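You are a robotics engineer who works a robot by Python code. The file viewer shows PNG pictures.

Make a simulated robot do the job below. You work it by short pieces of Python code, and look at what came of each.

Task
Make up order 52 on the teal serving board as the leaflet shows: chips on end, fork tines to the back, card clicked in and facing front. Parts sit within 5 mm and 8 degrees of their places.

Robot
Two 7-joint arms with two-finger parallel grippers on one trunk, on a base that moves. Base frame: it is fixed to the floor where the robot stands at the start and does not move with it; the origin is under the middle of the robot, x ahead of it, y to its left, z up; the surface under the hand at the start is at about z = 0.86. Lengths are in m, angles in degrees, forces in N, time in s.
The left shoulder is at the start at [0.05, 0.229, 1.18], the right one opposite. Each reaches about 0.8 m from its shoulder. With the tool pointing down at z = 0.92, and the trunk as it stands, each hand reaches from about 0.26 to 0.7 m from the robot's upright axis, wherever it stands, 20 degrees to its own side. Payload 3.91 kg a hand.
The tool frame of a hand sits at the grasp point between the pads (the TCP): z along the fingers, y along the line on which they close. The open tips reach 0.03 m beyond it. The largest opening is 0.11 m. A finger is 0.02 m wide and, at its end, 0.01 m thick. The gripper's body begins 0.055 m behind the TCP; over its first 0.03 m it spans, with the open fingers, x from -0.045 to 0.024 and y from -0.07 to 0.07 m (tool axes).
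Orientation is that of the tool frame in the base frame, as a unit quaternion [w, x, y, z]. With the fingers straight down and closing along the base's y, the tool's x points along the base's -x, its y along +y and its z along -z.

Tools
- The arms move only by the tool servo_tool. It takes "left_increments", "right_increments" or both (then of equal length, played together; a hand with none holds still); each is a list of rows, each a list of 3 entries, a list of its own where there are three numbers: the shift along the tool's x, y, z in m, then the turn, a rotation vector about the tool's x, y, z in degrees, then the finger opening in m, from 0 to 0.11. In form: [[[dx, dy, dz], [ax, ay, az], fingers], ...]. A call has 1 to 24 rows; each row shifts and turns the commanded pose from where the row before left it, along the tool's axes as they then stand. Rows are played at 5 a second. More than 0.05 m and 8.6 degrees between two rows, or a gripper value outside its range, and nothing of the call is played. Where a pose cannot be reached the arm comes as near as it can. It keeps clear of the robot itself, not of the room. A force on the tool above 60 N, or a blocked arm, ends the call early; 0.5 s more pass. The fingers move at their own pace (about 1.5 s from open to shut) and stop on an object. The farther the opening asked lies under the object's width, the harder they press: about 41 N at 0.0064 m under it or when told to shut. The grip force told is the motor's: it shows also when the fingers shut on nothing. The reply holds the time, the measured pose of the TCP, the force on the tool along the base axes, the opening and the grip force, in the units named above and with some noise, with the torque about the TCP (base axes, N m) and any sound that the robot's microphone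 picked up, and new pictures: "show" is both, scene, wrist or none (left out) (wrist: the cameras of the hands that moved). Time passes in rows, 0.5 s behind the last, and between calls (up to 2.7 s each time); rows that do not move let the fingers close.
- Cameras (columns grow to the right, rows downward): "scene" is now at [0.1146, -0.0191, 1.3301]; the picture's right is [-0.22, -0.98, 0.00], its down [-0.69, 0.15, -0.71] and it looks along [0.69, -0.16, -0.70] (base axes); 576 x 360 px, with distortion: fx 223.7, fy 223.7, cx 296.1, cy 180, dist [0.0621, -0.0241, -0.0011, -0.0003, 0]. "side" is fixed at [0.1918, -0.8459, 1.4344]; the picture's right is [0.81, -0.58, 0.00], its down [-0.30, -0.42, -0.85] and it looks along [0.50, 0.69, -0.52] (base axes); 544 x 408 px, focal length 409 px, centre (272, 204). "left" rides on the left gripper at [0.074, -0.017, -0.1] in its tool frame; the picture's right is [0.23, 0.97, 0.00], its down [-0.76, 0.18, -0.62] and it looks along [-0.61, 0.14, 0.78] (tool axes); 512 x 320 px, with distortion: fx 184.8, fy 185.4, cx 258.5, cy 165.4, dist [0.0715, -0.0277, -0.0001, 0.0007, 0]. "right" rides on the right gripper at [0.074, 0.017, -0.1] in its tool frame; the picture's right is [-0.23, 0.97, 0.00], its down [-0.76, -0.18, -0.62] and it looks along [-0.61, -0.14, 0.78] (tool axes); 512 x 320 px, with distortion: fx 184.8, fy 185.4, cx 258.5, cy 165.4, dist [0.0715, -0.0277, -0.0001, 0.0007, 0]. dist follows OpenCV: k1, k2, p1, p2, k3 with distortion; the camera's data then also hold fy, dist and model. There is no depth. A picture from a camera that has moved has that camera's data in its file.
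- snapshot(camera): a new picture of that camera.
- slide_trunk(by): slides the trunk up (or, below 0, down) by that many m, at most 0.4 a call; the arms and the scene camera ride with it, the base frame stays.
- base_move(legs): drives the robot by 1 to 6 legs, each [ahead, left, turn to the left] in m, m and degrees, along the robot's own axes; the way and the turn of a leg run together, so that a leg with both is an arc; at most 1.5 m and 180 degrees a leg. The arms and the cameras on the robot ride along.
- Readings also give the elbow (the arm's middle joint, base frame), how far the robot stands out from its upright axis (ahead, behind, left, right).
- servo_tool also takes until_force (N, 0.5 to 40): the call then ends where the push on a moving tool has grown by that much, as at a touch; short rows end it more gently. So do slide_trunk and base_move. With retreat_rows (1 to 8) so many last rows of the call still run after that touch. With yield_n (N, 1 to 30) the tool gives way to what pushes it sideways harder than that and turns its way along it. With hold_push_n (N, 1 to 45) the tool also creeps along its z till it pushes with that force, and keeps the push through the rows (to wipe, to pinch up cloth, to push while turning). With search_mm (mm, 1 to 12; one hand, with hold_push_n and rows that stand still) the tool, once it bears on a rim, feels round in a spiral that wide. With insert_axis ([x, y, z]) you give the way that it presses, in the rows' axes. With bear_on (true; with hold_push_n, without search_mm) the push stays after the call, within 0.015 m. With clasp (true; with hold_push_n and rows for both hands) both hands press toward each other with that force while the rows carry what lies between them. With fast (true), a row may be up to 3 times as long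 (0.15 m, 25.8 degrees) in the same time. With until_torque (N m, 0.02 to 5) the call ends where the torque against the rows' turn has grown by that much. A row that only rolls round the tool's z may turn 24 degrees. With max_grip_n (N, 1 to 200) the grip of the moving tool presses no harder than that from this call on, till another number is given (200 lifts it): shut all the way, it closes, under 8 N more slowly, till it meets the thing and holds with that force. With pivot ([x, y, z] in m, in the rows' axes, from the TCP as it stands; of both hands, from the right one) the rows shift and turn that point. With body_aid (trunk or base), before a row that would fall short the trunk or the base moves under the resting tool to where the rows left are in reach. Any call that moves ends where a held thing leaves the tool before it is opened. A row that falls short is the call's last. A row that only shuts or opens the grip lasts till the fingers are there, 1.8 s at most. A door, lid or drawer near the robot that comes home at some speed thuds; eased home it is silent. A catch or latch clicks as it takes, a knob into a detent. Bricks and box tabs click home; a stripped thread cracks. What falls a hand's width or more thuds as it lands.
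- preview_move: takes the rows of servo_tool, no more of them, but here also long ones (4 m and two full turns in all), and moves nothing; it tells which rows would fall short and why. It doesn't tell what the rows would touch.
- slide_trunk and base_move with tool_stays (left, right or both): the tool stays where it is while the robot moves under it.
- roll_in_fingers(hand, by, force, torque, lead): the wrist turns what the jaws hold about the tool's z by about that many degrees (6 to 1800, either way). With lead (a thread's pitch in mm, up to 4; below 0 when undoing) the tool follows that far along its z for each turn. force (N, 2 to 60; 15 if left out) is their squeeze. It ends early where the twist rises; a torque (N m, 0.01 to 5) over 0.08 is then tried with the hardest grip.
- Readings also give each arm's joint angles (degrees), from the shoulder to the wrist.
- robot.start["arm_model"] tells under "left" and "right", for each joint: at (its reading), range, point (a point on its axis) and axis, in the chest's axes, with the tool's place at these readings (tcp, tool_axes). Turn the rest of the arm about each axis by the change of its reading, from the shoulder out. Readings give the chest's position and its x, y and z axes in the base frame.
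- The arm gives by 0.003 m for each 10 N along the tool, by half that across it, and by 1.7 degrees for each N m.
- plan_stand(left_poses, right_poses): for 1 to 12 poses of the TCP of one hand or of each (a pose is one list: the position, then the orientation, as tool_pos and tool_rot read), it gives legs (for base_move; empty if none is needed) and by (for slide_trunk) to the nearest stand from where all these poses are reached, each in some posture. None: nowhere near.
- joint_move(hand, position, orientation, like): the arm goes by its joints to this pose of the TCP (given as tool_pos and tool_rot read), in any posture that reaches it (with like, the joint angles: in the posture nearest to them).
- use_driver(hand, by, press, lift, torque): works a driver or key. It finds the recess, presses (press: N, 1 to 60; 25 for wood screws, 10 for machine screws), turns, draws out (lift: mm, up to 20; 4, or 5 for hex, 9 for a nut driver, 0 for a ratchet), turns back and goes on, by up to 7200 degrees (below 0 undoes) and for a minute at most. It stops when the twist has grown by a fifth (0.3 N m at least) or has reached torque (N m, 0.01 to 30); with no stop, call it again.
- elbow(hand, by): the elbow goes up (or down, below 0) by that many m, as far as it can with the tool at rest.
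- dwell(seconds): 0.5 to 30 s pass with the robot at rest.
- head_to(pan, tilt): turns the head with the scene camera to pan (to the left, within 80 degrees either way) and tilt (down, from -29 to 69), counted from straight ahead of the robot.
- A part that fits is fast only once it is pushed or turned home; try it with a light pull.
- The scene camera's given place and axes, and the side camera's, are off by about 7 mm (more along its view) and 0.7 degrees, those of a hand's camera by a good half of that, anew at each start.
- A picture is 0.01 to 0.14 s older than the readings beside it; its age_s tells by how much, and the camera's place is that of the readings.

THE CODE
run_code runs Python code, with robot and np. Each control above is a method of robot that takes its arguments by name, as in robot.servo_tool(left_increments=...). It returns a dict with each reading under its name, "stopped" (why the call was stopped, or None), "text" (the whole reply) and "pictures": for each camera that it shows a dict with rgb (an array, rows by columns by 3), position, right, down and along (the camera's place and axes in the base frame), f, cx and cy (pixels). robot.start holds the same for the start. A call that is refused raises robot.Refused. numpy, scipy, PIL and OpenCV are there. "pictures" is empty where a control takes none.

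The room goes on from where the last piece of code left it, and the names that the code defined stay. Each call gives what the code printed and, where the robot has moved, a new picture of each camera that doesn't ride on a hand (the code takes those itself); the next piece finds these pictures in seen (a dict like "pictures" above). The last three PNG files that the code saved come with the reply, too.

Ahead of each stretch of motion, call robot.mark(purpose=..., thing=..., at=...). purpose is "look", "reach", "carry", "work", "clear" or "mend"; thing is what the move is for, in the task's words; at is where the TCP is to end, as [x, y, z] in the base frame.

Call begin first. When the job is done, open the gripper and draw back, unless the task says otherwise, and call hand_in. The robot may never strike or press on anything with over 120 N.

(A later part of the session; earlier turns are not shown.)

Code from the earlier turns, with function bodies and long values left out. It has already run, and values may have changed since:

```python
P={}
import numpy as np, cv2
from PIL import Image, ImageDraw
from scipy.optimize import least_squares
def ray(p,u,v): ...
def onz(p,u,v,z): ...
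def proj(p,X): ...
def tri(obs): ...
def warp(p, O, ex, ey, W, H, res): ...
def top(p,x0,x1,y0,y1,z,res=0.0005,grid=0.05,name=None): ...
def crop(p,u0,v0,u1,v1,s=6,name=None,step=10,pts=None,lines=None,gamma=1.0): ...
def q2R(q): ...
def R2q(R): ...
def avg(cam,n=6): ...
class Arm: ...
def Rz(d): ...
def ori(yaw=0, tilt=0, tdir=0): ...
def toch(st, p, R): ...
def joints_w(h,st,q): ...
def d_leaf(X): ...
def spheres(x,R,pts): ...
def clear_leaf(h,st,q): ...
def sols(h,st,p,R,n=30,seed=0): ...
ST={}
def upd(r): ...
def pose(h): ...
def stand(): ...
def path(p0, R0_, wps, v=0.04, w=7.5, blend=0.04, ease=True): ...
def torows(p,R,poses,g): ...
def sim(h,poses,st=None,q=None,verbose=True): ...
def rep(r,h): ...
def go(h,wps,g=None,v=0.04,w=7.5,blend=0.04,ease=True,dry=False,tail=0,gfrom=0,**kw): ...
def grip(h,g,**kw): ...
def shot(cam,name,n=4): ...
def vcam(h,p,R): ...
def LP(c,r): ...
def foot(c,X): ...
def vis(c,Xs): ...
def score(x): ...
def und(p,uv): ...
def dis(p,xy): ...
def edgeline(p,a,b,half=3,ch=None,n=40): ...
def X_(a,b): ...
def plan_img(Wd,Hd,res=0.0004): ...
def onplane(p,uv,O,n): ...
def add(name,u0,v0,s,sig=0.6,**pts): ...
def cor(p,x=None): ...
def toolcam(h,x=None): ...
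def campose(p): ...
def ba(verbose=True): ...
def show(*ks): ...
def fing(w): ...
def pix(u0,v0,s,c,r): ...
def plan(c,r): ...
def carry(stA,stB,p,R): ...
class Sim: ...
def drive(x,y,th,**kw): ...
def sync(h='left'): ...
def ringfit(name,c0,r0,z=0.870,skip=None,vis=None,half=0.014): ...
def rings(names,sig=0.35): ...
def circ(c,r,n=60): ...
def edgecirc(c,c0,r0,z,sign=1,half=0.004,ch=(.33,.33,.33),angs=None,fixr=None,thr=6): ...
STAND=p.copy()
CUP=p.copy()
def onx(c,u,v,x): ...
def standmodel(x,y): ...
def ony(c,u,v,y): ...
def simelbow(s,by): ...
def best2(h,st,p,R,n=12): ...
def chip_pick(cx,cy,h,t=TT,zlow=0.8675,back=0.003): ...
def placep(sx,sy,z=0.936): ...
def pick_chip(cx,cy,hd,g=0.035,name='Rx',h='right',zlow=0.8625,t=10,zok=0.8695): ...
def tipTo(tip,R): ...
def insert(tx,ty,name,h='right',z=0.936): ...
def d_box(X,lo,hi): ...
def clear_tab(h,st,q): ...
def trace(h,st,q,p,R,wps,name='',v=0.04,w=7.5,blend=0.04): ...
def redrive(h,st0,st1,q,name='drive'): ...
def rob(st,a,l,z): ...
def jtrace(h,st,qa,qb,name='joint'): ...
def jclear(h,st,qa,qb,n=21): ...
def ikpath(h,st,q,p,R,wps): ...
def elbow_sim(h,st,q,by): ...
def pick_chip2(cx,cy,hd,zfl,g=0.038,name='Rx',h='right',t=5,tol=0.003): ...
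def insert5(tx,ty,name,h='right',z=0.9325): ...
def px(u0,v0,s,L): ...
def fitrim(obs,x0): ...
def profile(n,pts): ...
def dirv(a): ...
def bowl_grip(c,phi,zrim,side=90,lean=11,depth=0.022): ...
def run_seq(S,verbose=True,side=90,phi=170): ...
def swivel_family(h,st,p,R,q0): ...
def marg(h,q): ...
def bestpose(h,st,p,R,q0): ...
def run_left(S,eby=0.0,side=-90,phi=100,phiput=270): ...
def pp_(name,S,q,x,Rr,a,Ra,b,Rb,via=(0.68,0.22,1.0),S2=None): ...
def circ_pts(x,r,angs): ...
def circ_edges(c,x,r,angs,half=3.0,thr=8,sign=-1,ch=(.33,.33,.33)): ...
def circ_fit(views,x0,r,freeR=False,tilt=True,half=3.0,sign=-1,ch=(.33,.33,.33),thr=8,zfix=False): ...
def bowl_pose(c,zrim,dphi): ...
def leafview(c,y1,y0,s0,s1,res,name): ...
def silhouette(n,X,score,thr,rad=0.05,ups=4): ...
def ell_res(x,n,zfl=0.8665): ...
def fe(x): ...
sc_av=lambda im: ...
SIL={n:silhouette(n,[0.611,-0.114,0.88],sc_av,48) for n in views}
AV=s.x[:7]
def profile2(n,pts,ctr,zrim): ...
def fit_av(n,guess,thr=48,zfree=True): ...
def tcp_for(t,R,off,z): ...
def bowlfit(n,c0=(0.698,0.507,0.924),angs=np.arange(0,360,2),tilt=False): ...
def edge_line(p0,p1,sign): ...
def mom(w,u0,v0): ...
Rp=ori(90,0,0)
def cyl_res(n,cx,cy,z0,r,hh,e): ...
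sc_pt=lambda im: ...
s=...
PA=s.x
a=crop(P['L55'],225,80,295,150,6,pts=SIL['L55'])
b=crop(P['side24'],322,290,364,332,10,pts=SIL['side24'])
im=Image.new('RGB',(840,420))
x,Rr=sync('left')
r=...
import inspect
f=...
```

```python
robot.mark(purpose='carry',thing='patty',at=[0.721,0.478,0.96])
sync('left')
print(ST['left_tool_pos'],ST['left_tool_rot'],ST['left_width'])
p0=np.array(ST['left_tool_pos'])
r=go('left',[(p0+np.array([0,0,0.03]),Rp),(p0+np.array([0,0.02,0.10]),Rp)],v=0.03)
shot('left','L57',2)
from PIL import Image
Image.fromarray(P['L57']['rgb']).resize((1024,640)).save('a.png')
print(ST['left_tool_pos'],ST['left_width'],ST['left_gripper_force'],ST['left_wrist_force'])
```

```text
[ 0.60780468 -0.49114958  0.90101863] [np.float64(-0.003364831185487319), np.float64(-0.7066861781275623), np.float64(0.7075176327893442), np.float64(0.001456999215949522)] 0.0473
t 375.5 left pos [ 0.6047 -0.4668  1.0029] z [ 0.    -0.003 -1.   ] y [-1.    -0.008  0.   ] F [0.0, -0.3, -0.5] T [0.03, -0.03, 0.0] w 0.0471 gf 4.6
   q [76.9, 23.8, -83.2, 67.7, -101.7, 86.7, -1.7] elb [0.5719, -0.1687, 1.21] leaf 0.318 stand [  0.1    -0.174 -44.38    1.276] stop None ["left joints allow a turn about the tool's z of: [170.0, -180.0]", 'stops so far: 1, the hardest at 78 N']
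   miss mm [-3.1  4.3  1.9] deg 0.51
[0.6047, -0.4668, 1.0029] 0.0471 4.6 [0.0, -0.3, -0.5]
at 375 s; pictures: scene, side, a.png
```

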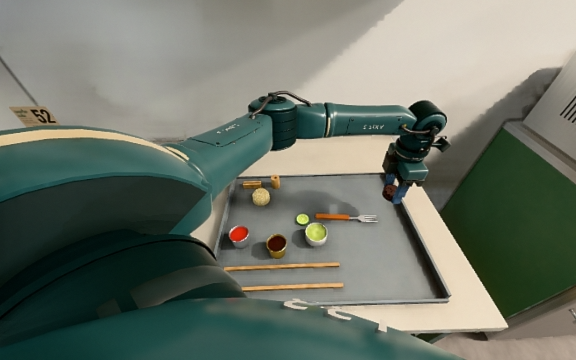

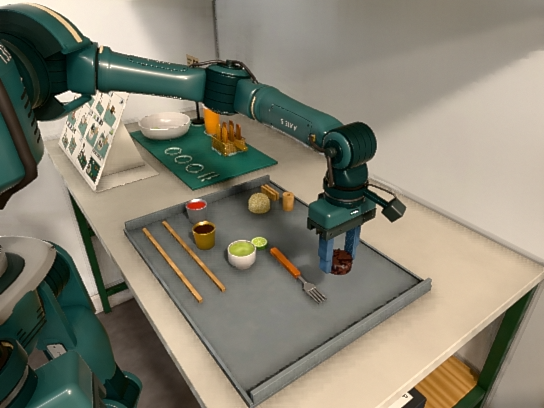

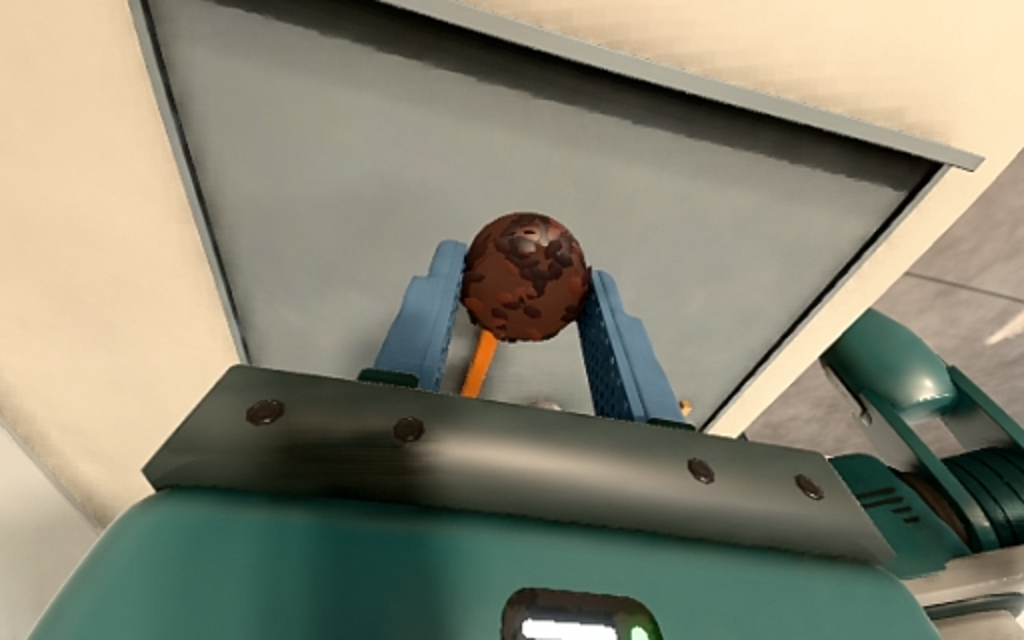

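```python
r=drive(0.096,0.05,-44.5)
print(stand(), ST['left_tool_pos'], ST['left_width'])
sync('left')
Rp2=ori(129,0,0)
print(Rp2.round(3))
tgt=np.array([0.698+0.0228,0.508-0.030,0.965])
go('left',[(np.array([0.68,0.20,1.04]),None),(np.array([0.715,0.44,1.02]),Rp2),(tgt,Rp2)],dry=True)
```

```text
t 377.6 left pos [ 0.6015 -0.2439  1.0013] z [ 0.001 -0.001 -1.   ] y [-1.    -0.008 -0.001] F [1.3, 0.1, -0.2] T [0.02, 0.0, 0.01] w 0.0471 gf 4.3
   q [76.9, 23.7, -83.2, 67.6, -101.7, 86.7, -1.7] elb [0.5703, 0.0558, 1.2159] leaf 0.129 stand [  0.097   0.05  -44.38    1.276] stop None ['stops so far: 1, the hardest at 78 N']
   xyh [0.0987, 0.0478, -44.4] out [0.656, 0.295, 0.402, 0.594]
(0.0968, 0.0498, np.float64(-44.380106624766206), 1.2764) [0.6015, -0.2439, 1.0013] 0.0471
[[ 0.629 -0.777  0.   ]
 [-0.777 -0.629  0.   ]
 [ 0.     0.    -1.   ]]
sim n 21 err 0.0001 marg 28 leaf 0.062 q [  72.  107. -108.   65.  -69.   61.  -55.] elbow [0.455 0.443 1.292]
every row is in reach
at 378 s; pictures: scene, side
```

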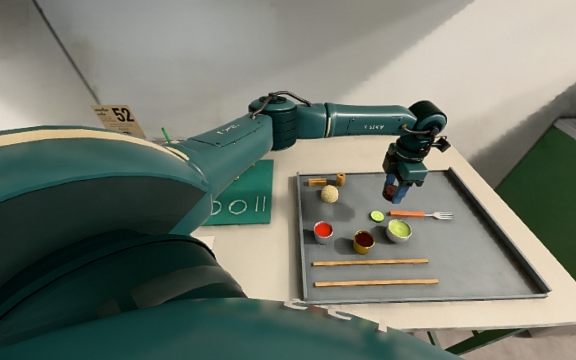

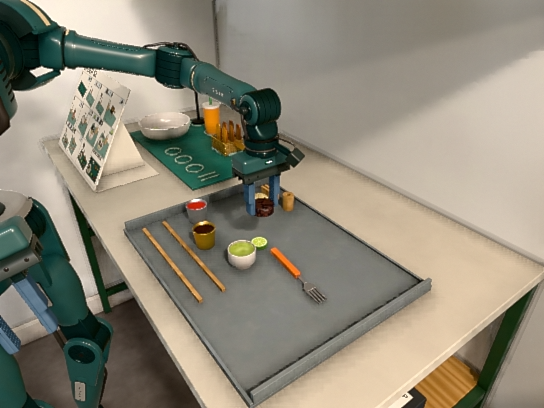

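```python
print(CUP, STAND, PA, AV)
Image.fromarray(P['L53']['rgb']).resize((1024,640)).save('a.png')
Image.fromarray(P['L51']['rgb']).resize((1024,640)).save('b.png')
for n in ['L50','L51','L52','L53']:
    print(n,np.round(P[n]['position'],3))
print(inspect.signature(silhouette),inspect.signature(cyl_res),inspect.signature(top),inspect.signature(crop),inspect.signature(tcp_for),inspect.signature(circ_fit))
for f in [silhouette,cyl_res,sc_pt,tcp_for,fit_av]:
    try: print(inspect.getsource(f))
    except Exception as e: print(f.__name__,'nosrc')
```

```text
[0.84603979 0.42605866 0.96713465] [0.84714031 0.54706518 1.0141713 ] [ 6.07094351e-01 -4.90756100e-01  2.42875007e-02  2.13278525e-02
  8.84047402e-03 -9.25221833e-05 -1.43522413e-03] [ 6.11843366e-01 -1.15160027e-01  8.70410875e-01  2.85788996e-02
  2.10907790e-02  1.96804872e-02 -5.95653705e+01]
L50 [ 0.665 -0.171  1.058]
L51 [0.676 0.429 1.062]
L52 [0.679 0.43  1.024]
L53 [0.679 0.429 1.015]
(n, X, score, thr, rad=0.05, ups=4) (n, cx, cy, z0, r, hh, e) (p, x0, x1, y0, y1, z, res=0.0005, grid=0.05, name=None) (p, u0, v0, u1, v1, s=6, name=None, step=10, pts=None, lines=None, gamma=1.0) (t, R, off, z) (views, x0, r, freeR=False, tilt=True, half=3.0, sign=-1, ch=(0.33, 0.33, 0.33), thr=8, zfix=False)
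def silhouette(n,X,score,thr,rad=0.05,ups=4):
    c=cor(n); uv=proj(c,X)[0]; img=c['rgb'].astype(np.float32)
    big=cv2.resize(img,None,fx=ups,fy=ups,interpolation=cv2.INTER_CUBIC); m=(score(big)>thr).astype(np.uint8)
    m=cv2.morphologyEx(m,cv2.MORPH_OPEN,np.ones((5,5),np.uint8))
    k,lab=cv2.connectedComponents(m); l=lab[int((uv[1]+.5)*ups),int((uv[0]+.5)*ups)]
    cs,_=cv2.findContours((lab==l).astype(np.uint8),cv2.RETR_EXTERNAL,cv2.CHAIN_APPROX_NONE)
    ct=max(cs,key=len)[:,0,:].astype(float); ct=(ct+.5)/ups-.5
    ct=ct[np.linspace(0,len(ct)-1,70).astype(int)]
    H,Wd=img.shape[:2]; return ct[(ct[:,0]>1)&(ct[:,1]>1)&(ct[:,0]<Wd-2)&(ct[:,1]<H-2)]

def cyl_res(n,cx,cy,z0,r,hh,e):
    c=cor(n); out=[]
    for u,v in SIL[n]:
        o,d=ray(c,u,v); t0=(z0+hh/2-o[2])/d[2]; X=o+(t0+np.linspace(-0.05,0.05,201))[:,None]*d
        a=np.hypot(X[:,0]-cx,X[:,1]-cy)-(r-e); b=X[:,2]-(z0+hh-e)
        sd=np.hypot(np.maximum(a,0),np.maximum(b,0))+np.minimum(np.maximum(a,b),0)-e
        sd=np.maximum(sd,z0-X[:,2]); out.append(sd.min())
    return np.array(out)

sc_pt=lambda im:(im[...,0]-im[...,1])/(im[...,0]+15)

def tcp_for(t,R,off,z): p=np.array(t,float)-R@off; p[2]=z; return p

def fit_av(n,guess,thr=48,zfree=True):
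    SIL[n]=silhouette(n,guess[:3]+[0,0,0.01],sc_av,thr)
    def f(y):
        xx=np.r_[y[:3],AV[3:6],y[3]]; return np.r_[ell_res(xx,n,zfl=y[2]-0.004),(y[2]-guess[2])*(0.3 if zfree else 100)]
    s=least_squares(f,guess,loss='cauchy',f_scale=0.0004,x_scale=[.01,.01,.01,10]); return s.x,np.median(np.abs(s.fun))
at 378 s; pictures: a.png, b.png
```

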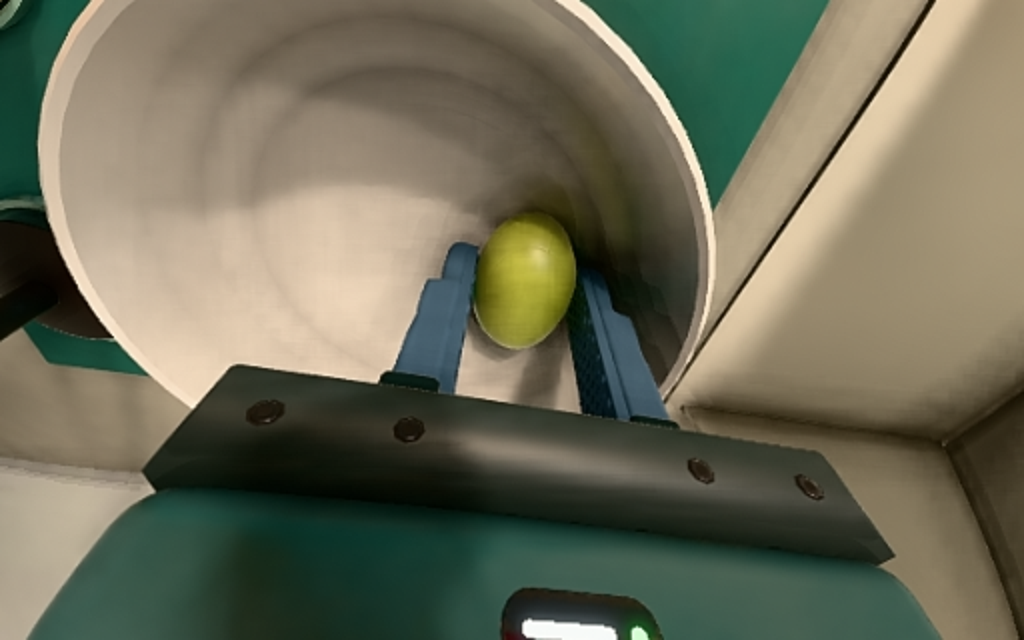

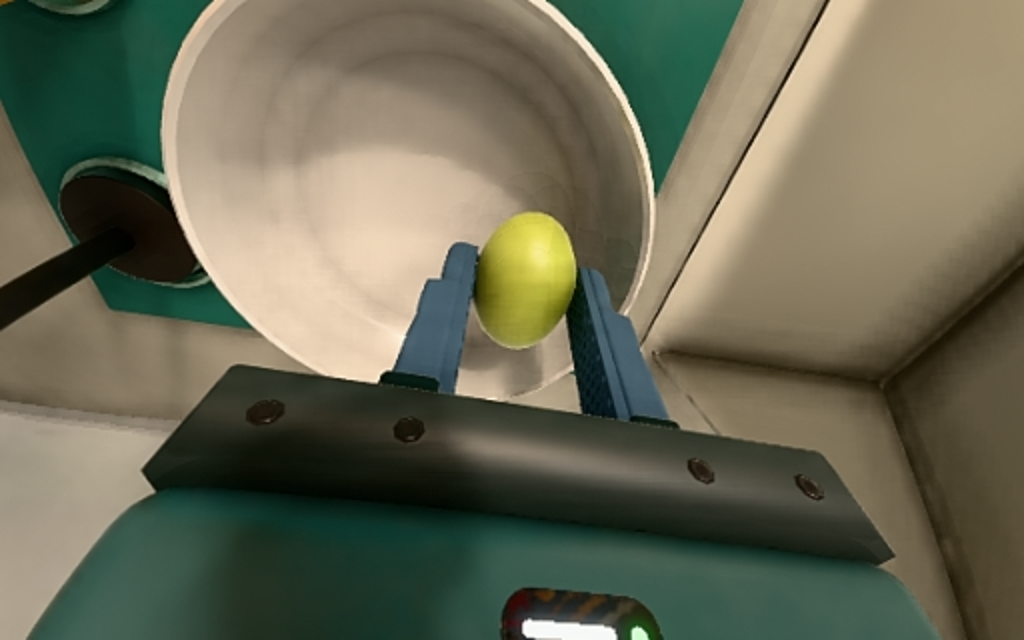

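```python
shot('side','side28',4); shot('scene','S25',4)
crop(P['side28'],170,60,260,160,8,'a.png')
crop(P['S25'],80,90,200,180,8,'b.png')
c=cor('L57'); 
pl_=np.array(ST['left_tool_pos'])
print(P['L57'].keys())
```

```text
dict_keys(['position', 'right', 'down', 'along', 'f', 'cx', 'cy', 'fy', 'dist', 'model', 'age_s', 'rgb', 'pose', 'w', 'cam', 'st'])
at 378 s; pictures: a.png, b.png
```

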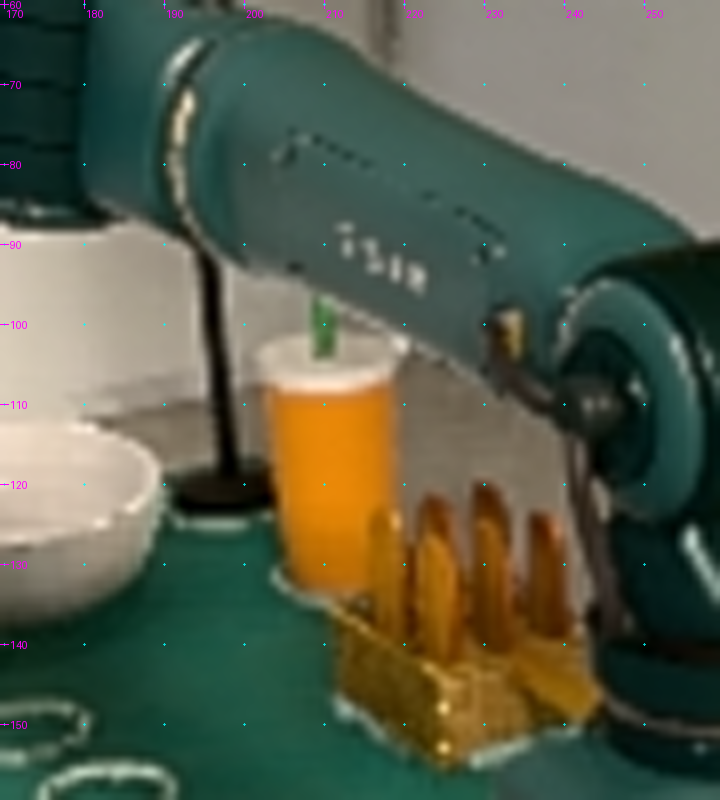

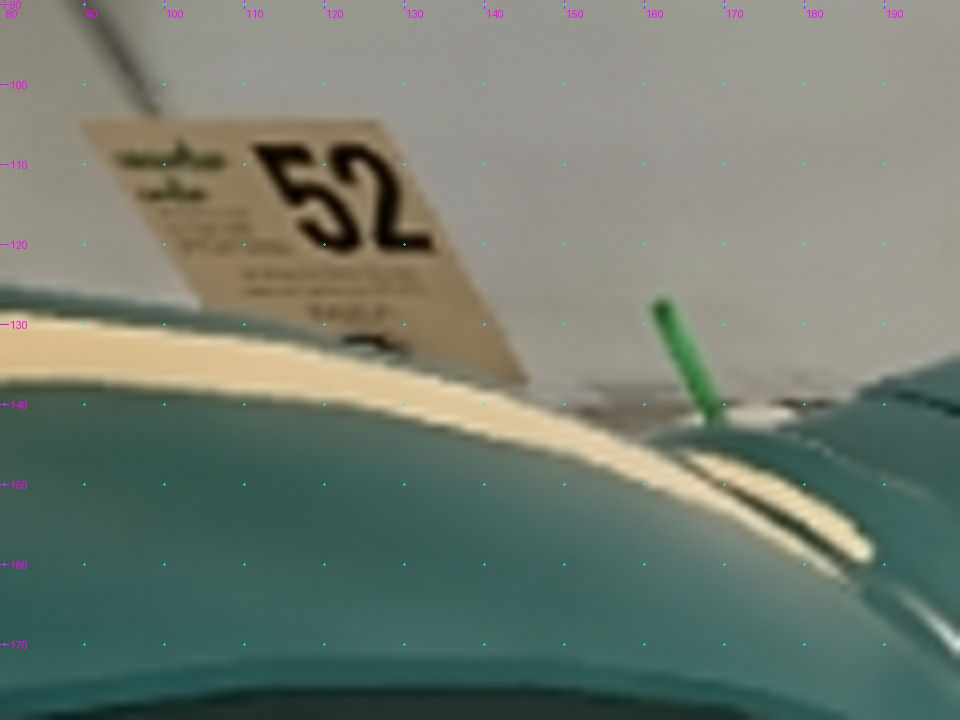

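```python
sync('left')
Rp2=ori(122,0,0)
tgt=np.array([0.698+0.0228,0.508-0.030,0.965])
wps=[(np.array([0.665,0.20,1.04]),None),(np.array([0.712,0.44,1.02]),Rp2),(tgt,Rp2)]
go('left',wps,dry=True)
r=go('left',wps)
shot('left','L58',4)
Image.fromarray(P['L58']['rgb']).resize((1024,640)).save('a.png')
xB=bowlfit('L58')
```

```text
sim n 21 err 0.0001 marg 28 leaf 0.062 q [  73.  107. -108.   65.  -69.   62.  -62.] elbow [0.455 0.443 1.291]
every row is in reach
t 382.3 left pos [0.7219 0.4797 0.9648] z [ 0.002  0.003 -1.   ] y [-0.849 -0.528 -0.003] F [0.2, -0.5, -0.8] T [0.01, 0.0, 0.0] w 0.0471 gf 4.6
   q [71.4, 106.2, -107.5, 64.6, -68.0, 60.9, -62.0] elb [0.4557, 0.4443, 1.292] leaf 0.077 stand [  0.097   0.052 -44.38    1.279] stop None ["left joints allow a turn about the tool's z of: [110.0, -240.0]", 'stops so far: 1, the hardest at 78 N']
   miss mm [ 1.1  1.7 -0.2] deg 0.28
bowl [0.6974 0.5064 0.9244] [-0. -0.] [117] 0.19
at 382 s; pictures: scene, side, a.png
```

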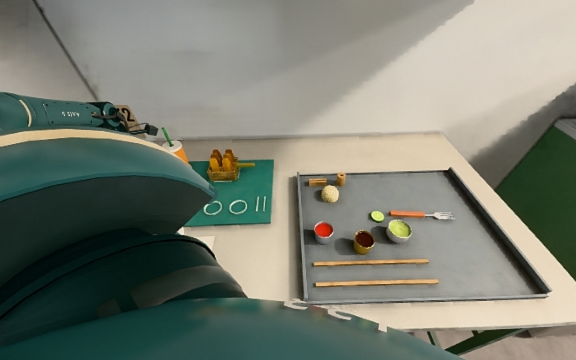

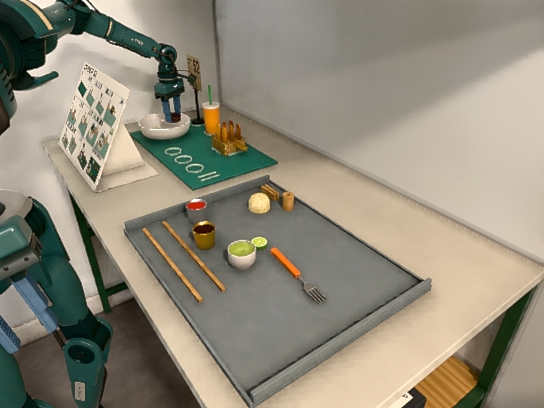

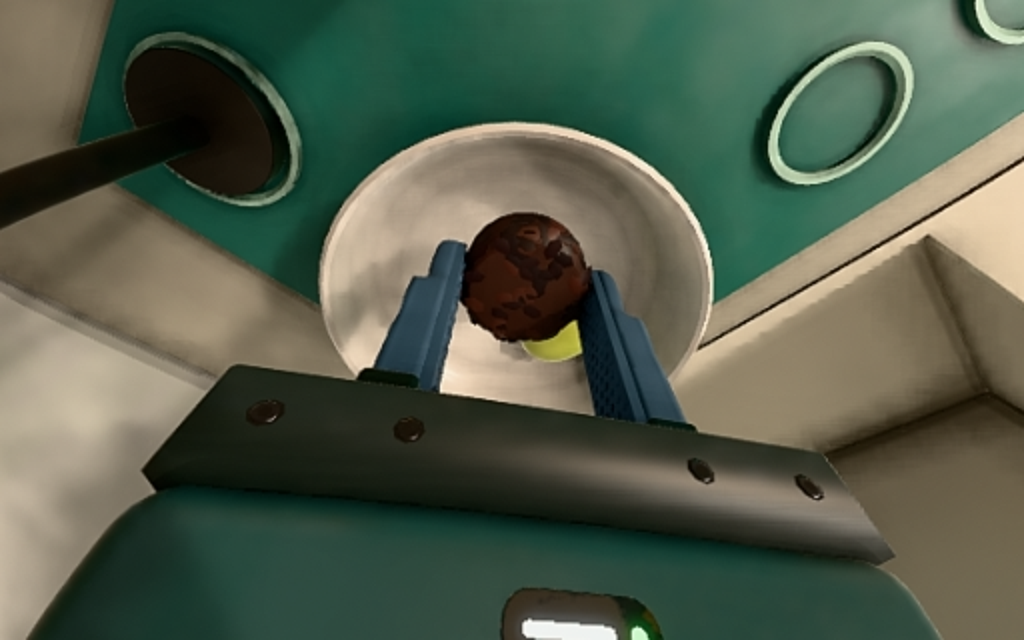

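```python
def handoff(n,score,thr,zb,r,hh,e,zfree=False):
    p,R=P[n]['pose'] if isinstance(P[n]['pose'],tuple) else (None,None)
    g0=p+R@np.array([0,0,zb-hh/2])
    SIL[n]=silhouette(n,g0,score,thr)
    z0=(p+R@np.array([0,0,zb]))[2]
    s=least_squares(lambda y:np.r_[cyl_res(n,y[0],y[1],y[2],r,hh,e),(y[2]-z0)*(0.3 if zfree else 100)],[g0[0],g0[1],z0],loss='cauchy',f_scale=0.0005,x_scale=0.01)
    return R.T@(s.x-p),np.median(np.abs(s.fun))
print(type(P['L58']['pose']),P['L58']['pose'])
try:
    for n in ['L57','L58']:
        for zf in (False,True):
            print(n,handoff(n,sc_pt,0.2,0.0350,PA[2],PA[3],PA[4],zf))
except Exception as e: print(e)
```

```text
<class 'dict'> {'left': (array([0.7219, 0.4797, 0.9648]), array([[ 0.5276439 , -0.84946344,  0.00194385],
       [-0.84946344, -0.5276359 ,  0.00349573],
       [-0.00194385, -0.00349573, -0.999992  ]])), 'right': (array([ 0.1516, -0.4208,  1.0837]), array([[-0.17518966, -0.96260846,  0.20662416],
       [-0.95345485,  0.11356487, -0.27933288],
       [ 0.24542295, -0.24594304, -0.9376991 ]]))}
matmul: Input operand 0 does not have enough dimensions (has 0, gufunc core with signature (n?,k),(k,m?)->(n?,m?) requires 1)
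at 382 s; pictures: none, as the robot has not moved
```

```python
def handoff(n,score,thr,zb,r,hh,e,zfree=False,h='left'):
    p,R=P[n]['pose'][h]
    g0=p+R@np.array([0,0,zb-hh/2])
    SIL[n]=silhouette(n,g0,score,thr)
    z0=(p+R@np.array([0,0,zb]))[2]
    s=least_squares(lambda y:np.r_[cyl_res(n,y[0],y[1],y[2],r,hh,e),(y[2]-z0)*(0.3 if zfree else 100)],[g0[0],g0[1],z0],loss='cauchy',f_scale=0.0005,x_scale=0.01)
    return (R.T@(s.x-p)).round(4),np.median(np.abs(s.fun)).round(5)
for n in ['L57','L58']:
    for zf in (False,True):
        print(n,handoff(n,sc_pt,0.2,0.0350,PA[2],PA[3],PA[4],zf))
print(proj(cor('L58'),np.array([0.7,0.5,0.9])))
crop(P['L58'],210,90,320,190,8,'a.png',pts=None)
```

```text
L57 (array([ 0.0025, -0.0002,  0.035 ]), np.float64(0.00051))
L57 (array([ 0.0023, -0.0001,  0.0355]), np.float64(0.00056))
L58 (array([0.0019, 0.0024, 0.035 ]), np.float64(0.00044))
L58 (array([0.0011, 0.0025, 0.0368]), np.float64(0.00027))
[[260.134912   147.37567591]]
at 382 s; pictures: a.png
```

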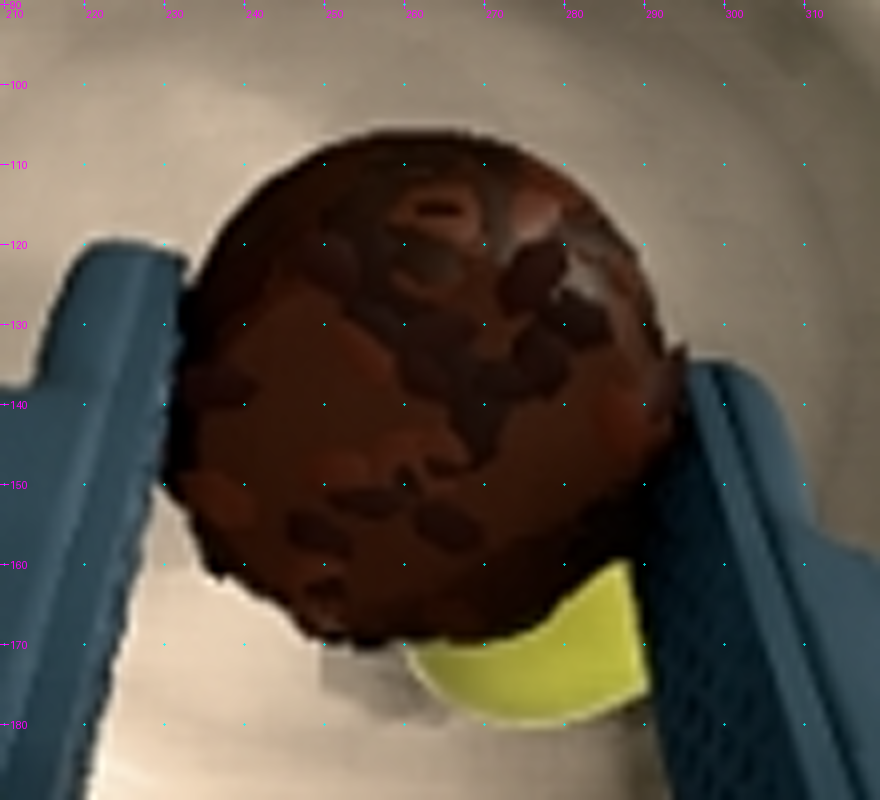

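```python
tP=xB[:2]+np.array([0.0228,-0.030]); offP=np.array([0.0015,0,0])
pT=tcp_for([*tP,0],Rp2,offP,0.928); print(tP,pT)
robot.mark(purpose='carry',thing='patty',at=[float(pT[0]),float(pT[1]),0.92])
sync('left')
r=go('left',[(pT,Rp2)],v=0.02)
shot('left','L59',3)
xB2=bowlfit('L59')
Image.fromarray(P['L59']['rgb']).resize((1024,640)).save('a.png')
```

```text
[0.7201989  0.47636343] [0.71940402 0.47763551 0.928     ]
t 383.4 left pos [0.7191 0.4801 0.9276] z [-0.    -0.004 -1.   ] y [-0.846 -0.533  0.003] F [0.0, 0.2, -0.8] T [0.03, 0.0, -0.01] w 0.0471 gf 4.2
   q [71.6, 102.1, -116.5, 60.9, -60.5, 54.6, -65.1] elb [0.4751, 0.4299, 1.2832] leaf 0.064 stand [  0.097   0.052 -44.38    1.279] stop None ["left joints allow a turn about the tool's z of: [110.0, -240.0]", 'stops so far: 1, the hardest at 78 N']
   miss mm [-0.3  2.5 -0.4] deg 0.33
bowl [0.698  0.5087 0.924 ] [-0. -0.] [97] 0.19
at 383 s; pictures: scene, side, a.png
```

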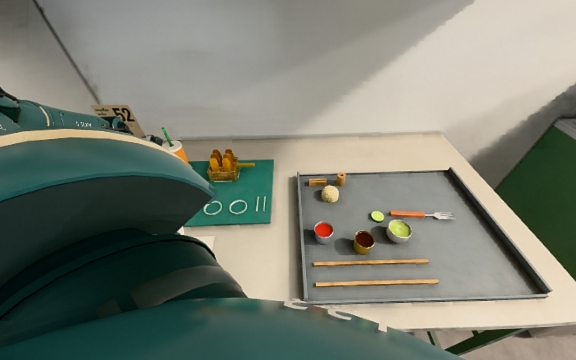

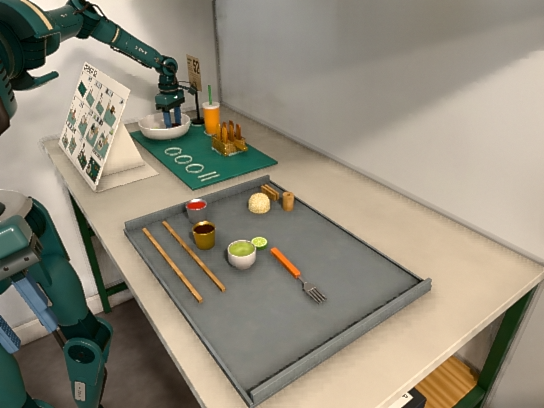

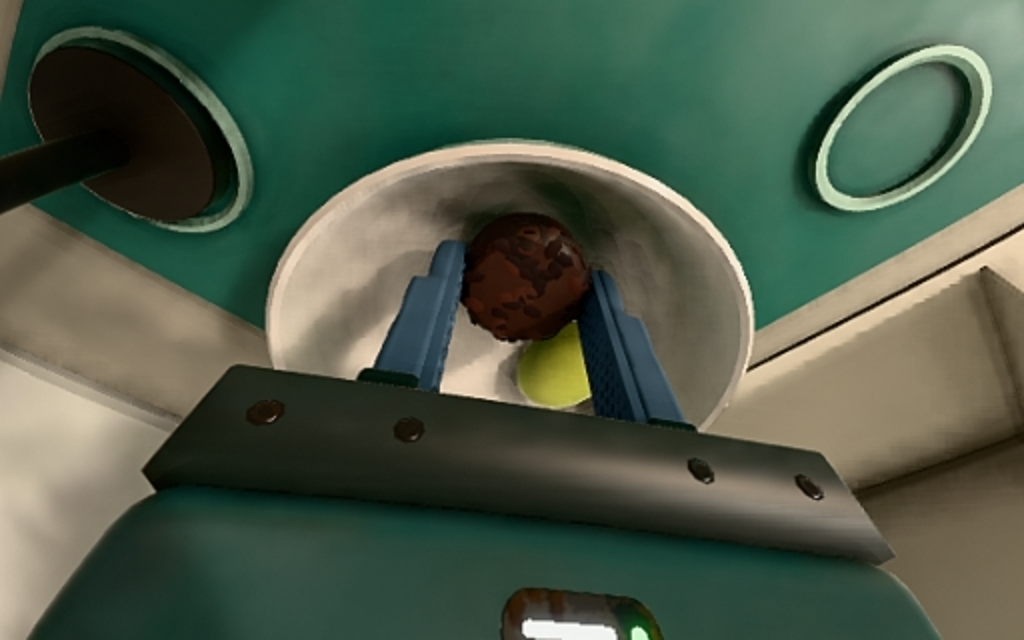

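```python
sync('left')
p=np.array(ST['left_tool_pos'])
r=go('left',[(p+np.array([0.0006,-0.0003,-0.013]),Rp2)],v=0.0025,ease=False,until_force=2.0)
shot('left','L60',3)
xB2=bowlfit('L60')
print(np.array(ST['left_tool_pos'])[:2]-xB2[:2])
Image.fromarray(P['L60']['rgb']).resize((1024,640)).save('a.png')
```

```text
t 385.0 left pos [0.7203 0.479  0.919 ] z [-0.    -0.004 -1.   ] y [-0.845 -0.535  0.003] F [-0.3, 0.3, 0.7] T [-0.01, 0.02, 0.0] w 0.0471 gf 4.7
   q [71.4, 100.7, -118.6, 60.1, -58.3, 53.0, -65.9] elb [0.4771, 0.4271, 1.2839] leaf 0.062 stand [  0.097   0.052 -44.38    1.279] stop stopped in row 6 (left hand): the force on the tool changed by as much as was asked; the commanded pose now lies on the row's line, as far along as the tool got ["left joints allow a turn about the tool's z of: [110.0, -240.0]", 'stops so far: 1, the hardest at 78 N', "stopped in row 6 (left hand): the force on the tool changed by as much as was asked; the commanded pose now lies on the row's line, as far along as the tool got"]
   miss mm [ 0.5 -1.5  4.7] deg 0.44
bowl [0.6983 0.5077 0.9246] [ 0. -0.] [117] 0.2
[ 0.02196071 -0.02873078]
at 385 s; pictures: scene, side, a.png
```

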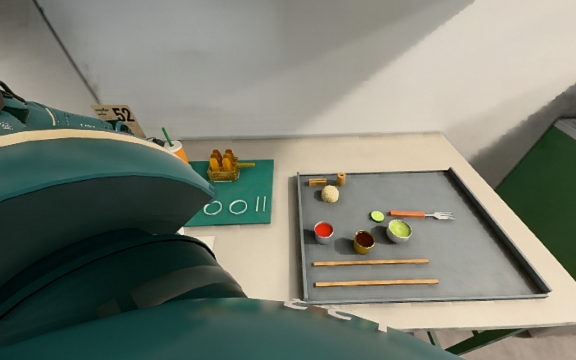

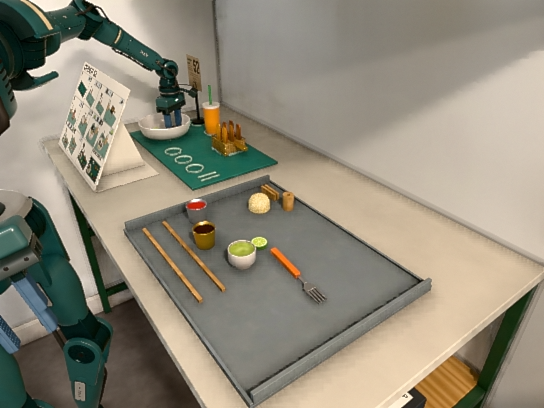

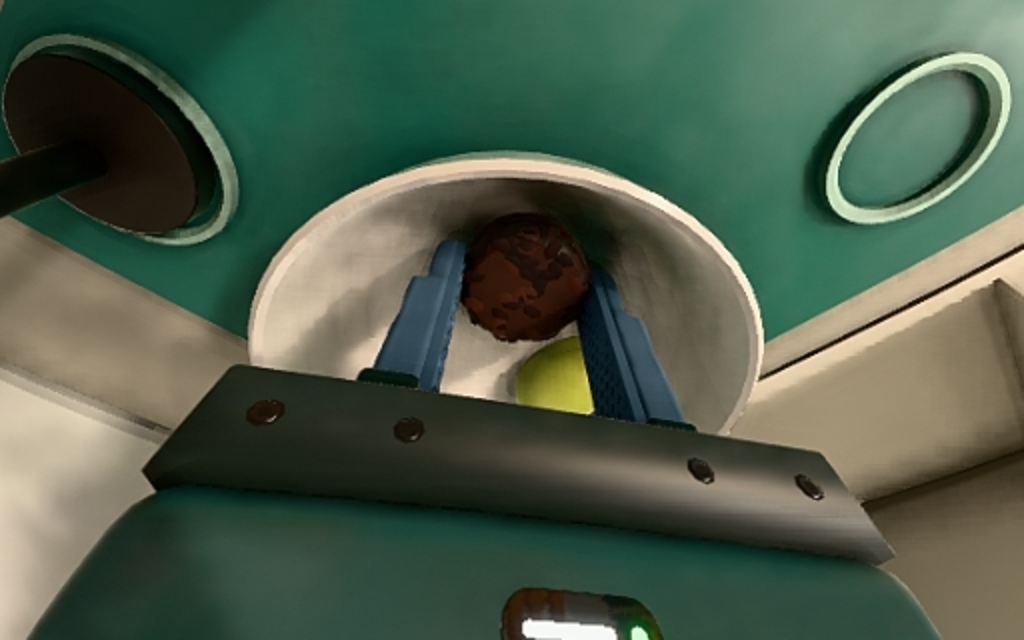

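```python
robot.mark(purpose='clear',thing='patty',at=[0.72,0.479,0.99])
grip('left',0.056)
sync('left')
p=np.array(ST['left_tool_pos'])
r=go('left',[(p+np.array([0,0,0.07]),Rp2)],v=0.025)
shot('left','L61',4)
xB2=bowlfit('L61')
Image.fromarray(P['L61']['rgb']).resize((1024,640)).save('a.png')
```

```text
t 385.6 left pos [0.7203 0.479  0.9189] z [-0.    -0.004 -1.   ] y [-0.845 -0.535  0.003] F [-0.7, -0.2, 0.4] T [0.01, -0.04, -0.02] w 0.0559 gf 0.1
   q [71.4, 100.7, -118.6, 60.1, -58.3, 53.0, -65.8] elb [0.4771, 0.4271, 1.2839] leaf 0.062 stand [  0.097   0.052 -44.38    1.279] stop None ["left joints allow a turn about the tool's z of: [110.0, -240.0]", 'stops so far: 1, the hardest at 78 N']
t 387.0 left pos [0.7189 0.4771 0.989 ] z [ 0.     0.004 -1.   ] y [-0.85  -0.526 -0.003] F [-0.2, -0.3, -1.4] T [-0.03, -0.04, -0.01] w 0.0559 gf 0.0
   q [67.9, 108.9, -100.8, 68.0, -70.2, 63.8, -60.0] elb [0.4483, 0.4462, 1.3032] leaf 0.088 stand [  0.097   0.052 -44.38    1.279] stop None ["left joints allow a turn about the tool's z of: [110.0, -240.0]", 'stops so far: 1, the hardest at 78 N']
   miss mm [-0.7 -1.   0.5] deg 0.36
bowl [0.6991 0.5084 0.9242] [-0. -0.] [128] 0.12
at 387 s; pictures: scene, side, a.png
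```

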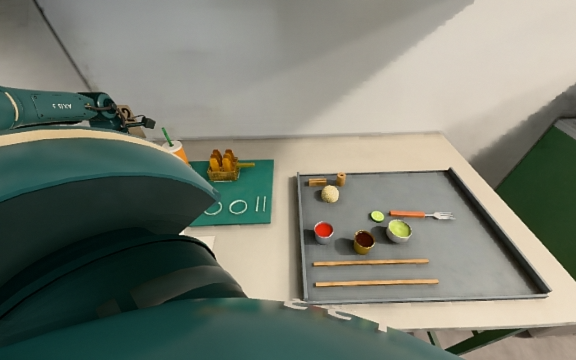

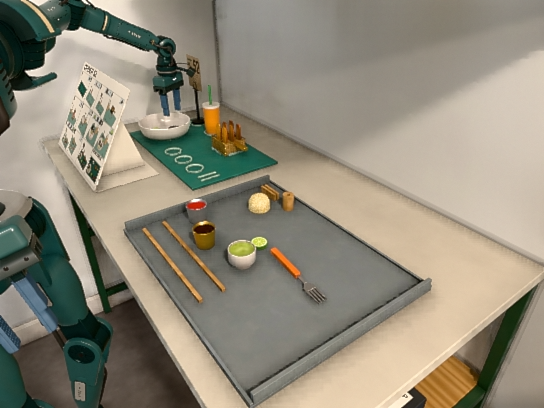

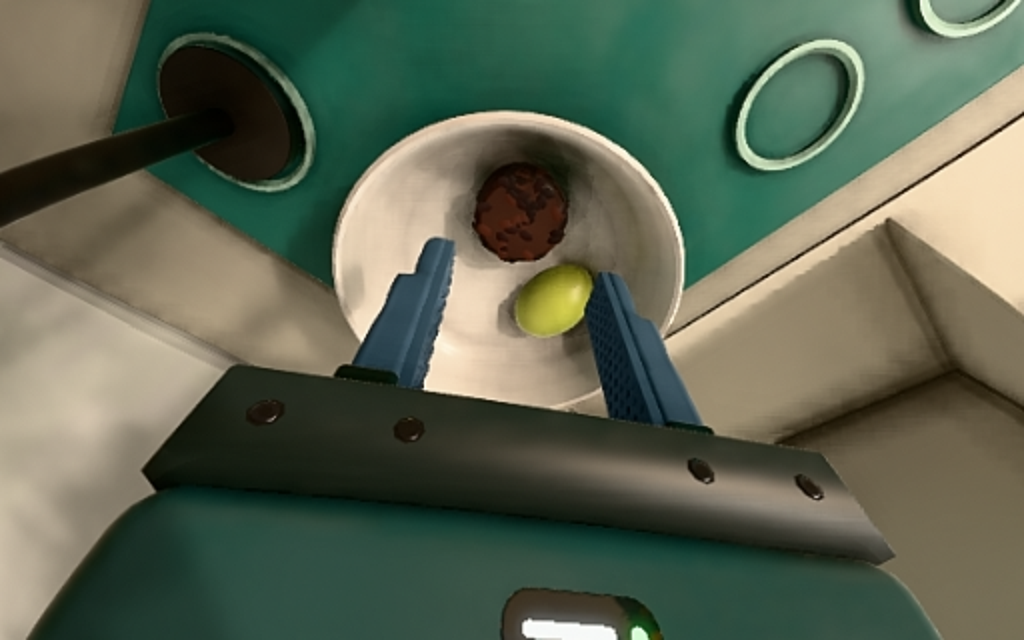

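```python
def fit_cyl(n,score,thr,g,z0,r,hh,e):
    SIL[n]=silhouette(n,np.array([g[0],g[1],z0+hh*0.7]),score,thr)
    s=least_squares(lambda y:cyl_res(n,y[0],y[1],z0,r,hh,e),g[:2],loss='cauchy',f_scale=0.0005,x_scale=0.01)
    return s.x,np.median(np.abs(s.fun))
for thr in (0.2,0.28):
    x,m=fit_cyl('L61',sc_pt,thr,[0.721,0.478],0.8845,PA[2],PA[3],PA[4]); print('patty',(x-xB2[:2]).round(4),m)
x,m=fit_av('L61',np.array([0.663,0.505,0.8885,90.0])); print('avo',(x[:2]-xB2[:2]).round(4),x[2:],m)
shot('side','side29',4); shot('scene','S26',4)
crop(P['side29'],235,170,305,225,12,'a.png')
crop(P['S26'],300,165,355,210,14,'b.png')
Image.fromarray(P['L50']['rgb']).resize((1024,640)).save('c.png')
```

```text
patty [ 0.0217 -0.0306] 0.00032278245230963915
patty [ 0.0214 -0.0299] 0.000786901588872878
avo [-0.038  -0.0019] [ 0.88264772 91.82525953] 0.000228751249363472
at 387 s; pictures: a.png, b.png, c.png
```

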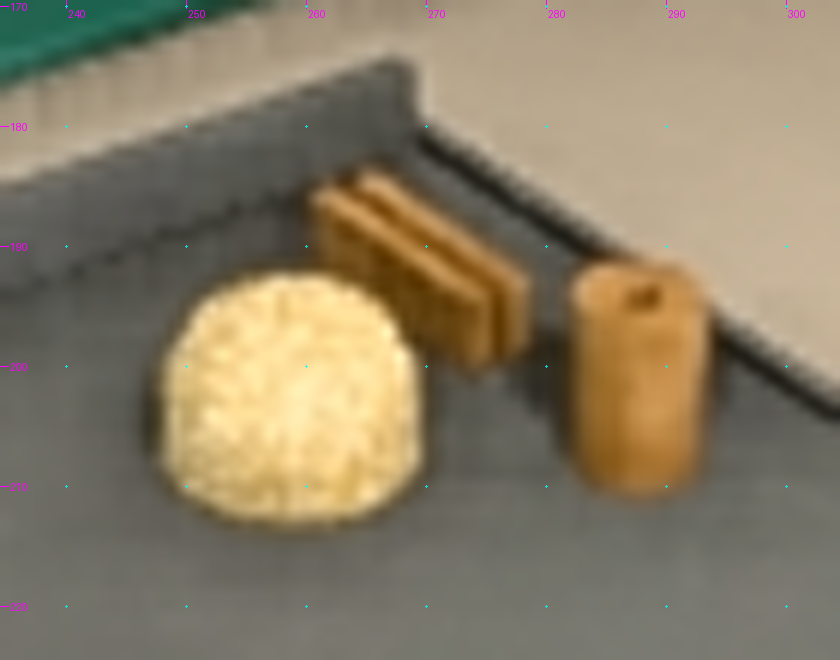

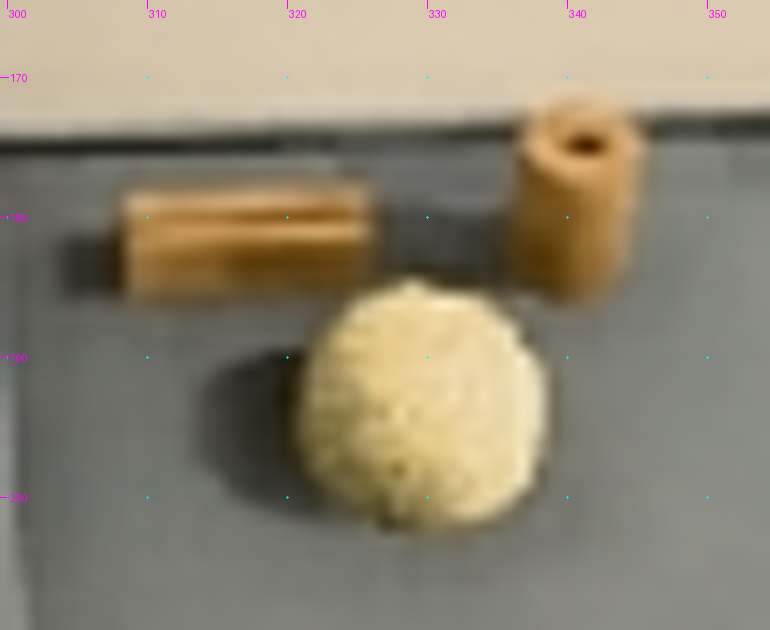

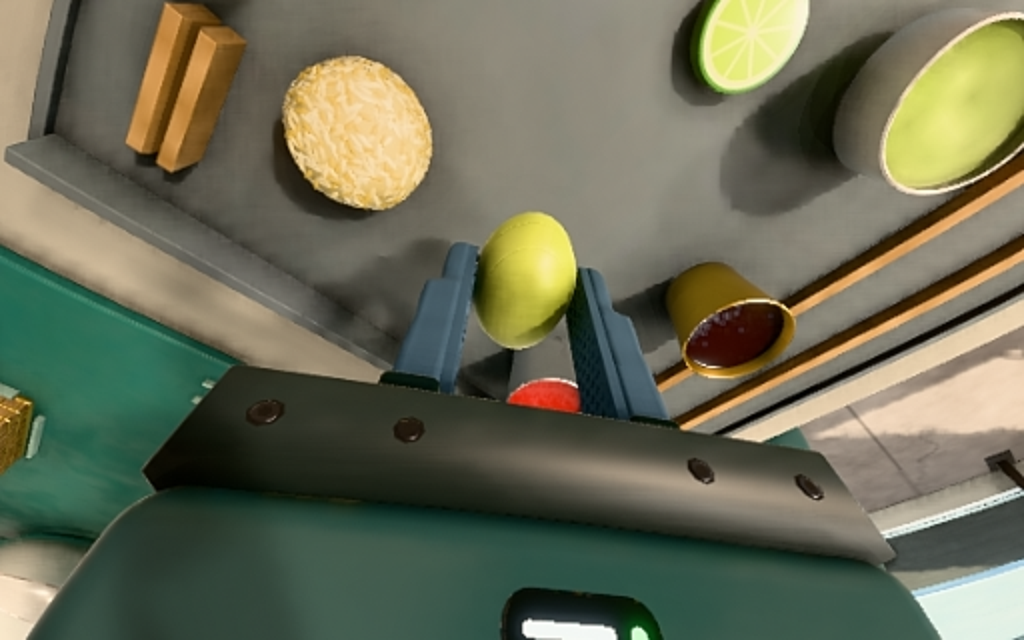

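```python
sc_rice=lambda im:(im[...,0]-im[...,2])/(im[...,0]+15)*((im[...,1]/(im[...,0]+1))>0.74)
g=np.array([0.693,-0.098,0.888])
vs=['side29','S26','L50']
for n in vs:
    SIL[n]=silhouette(n,g,sc_rice,0.2)
    print(n,len(SIL[n]),SIL[n].min(0),SIL[n].max(0))
def f(y):
    return np.concatenate([cyl_res(n,y[0]+d[0],y[1]+d[1],0.8665,y[2],y[3],y[4]) for n,d in zip(vs,[y[5:7],y[7:9],(0,0)])]+[y[5:9]*0.1])
s=least_squares(f,[0.693,-0.098,0.027,0.04,0.02,0,0,0,0],loss='cauchy',f_scale=0.0005,x_scale=0.01)
print(s.x.round(4),np.median(np.abs(s.fun)))
RI=s.x
```

```text
side29 70 [246.625 184.125] [275.875 214.375]
S26 70 [307.375 170.375] [346.375 202.875]
L50 70 [135.125  25.625] [217.125 108.375]
[ 0.6914 -0.0968  0.0302  0.0436  0.0246 -0.0018 -0.0052  0.0017  0.0015] 0.001905058153023156
at 387 s; pictures: none, as the robot has not moved
```

```python
for n,uv in [('side29',(259,202)),('side29',(270,193)),('side29',(264,186)),('S26',(330,193)),('S26',(320,184)),('S26',(324,197)),('L50',(180,66)),('L50',(95,50))]:
    print(n,P[n]['rgb'][uv[1],uv[0]])
def robust_sil(n,g,score,thr,rmax):
    ct=silhouette(n,g,score,thr); c=cor(n); out=[]
    for u,v in ct:
        o,d=ray(c,u,v); w=g-o; out.append(np.linalg.norm(w-d*(w@d)/(d@d)))
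    return ct[np.array(out)<rmax]
sc_rice=lambda im:(im[...,0]-im[...,2])/(im[...,0]+15)*((im[...,1]/(im[...,0]+1))>0.79)
for n in vs:
    SIL[n]=robust_sil(n,g,sc_rice,0.2,0.036)
    print(n,len(SIL[n]),SIL[n].min(0),SIL[n].max(0))
s=least_squares(f,[0.693,-0.098,0.027,0.04,0.02,0,0,0,0],loss='cauchy',f_scale=0.0005,x_scale=0.01)
print(s.x.round(4),np.median(np.abs(s.fun)))
RI=s.x
im=Image.fromarray(P['L50']['rgb']).resize((2048,1280),Image.BICUBIC); d_=ImageDraw.Draw(im)
for u,v in SIL['L50']: d_.ellipse([(u+.5)*4-2,(v+.5)*4-2,(u+.5)*4+2,(v+.5)*4+2],fill=(255,0,255))
im.crop((450,50,1000,500)).save('a.png')
```

```text
side29 [255 239 177]
side29 [104  64   8]
side29 [139  94  39]
S26 [232 208 152]
S26 [94 66 22]
S26 [122 107  60]
L50 [241 205 145]
L50 [197 138  65]
side29 42 [246.625 190.375] [271.375 207.125]
S26 29 [318.625 180.625] [338.125 198.375]
L50 70 [134.875  25.625] [217.125 108.375]
[ 0.6912 -0.0983  0.0289  0.0544  0.0361 -0.0082 -0.0093 -0.0017  0.0008] 0.0008245037615601338
at 387 s; pictures: a.png
```

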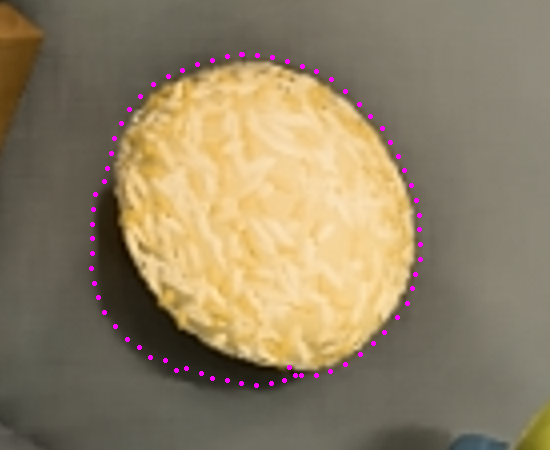

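```python
sc_rice=lambda im:(im[...,0]-im[...,2])*((im[...,1]/(im[...,0]+1))>0.76)*(im[...,0]>125)
for n in vs:
    SIL[n]=robust_sil(n,g,sc_rice,42,0.035)
    print(n,len(SIL[n]),SIL[n].min(0),SIL[n].max(0))
s=least_squares(f,[0.693,-0.098,0.027,0.04,0.02,0,0,0,0],loss='cauchy',f_scale=0.0005,x_scale=0.01)
print(s.x.round(4),np.median(np.abs(s.fun)))
RI=s.x
def showsil(n,name,pad=15,k=8):
    im=Image.fromarray(P[n]['rgb']); Wd,Hd=im.size; im=im.resize((Wd*k,Hd*k),Image.BICUBIC); d_=ImageDraw.Draw(im)
    for u,v in SIL[n]: d_.ellipse([(u+.5)*k-2,(v+.5)*k-2,(u+.5)*k+2,(v+.5)*k+2],fill=(255,0,255))
    lo=(SIL[n].min(0)-pad)*k; hi=(SIL[n].max(0)+pad)*k
    im.crop((int(lo[0]),int(lo[1]),int(hi[0]),int(hi[1]))).save(name)
showsil('L50','a.png'); showsil('side29','b.png',k=12)
```

```text
side29 56 [248.125 192.125] [269.625 213.375]
S26 61 [321.875 184.625] [337.875 201.875]
L50 70 [141.125  27.375] [215.875 104.375]
[ 6.912e-01 -9.900e-02  2.730e-02  4.100e-02  2.640e-02 -1.000e-04
 -3.000e-04 -3.000e-04  2.000e-04] 0.0002997856415899655
at 387 s; pictures: a.png, b.png
```

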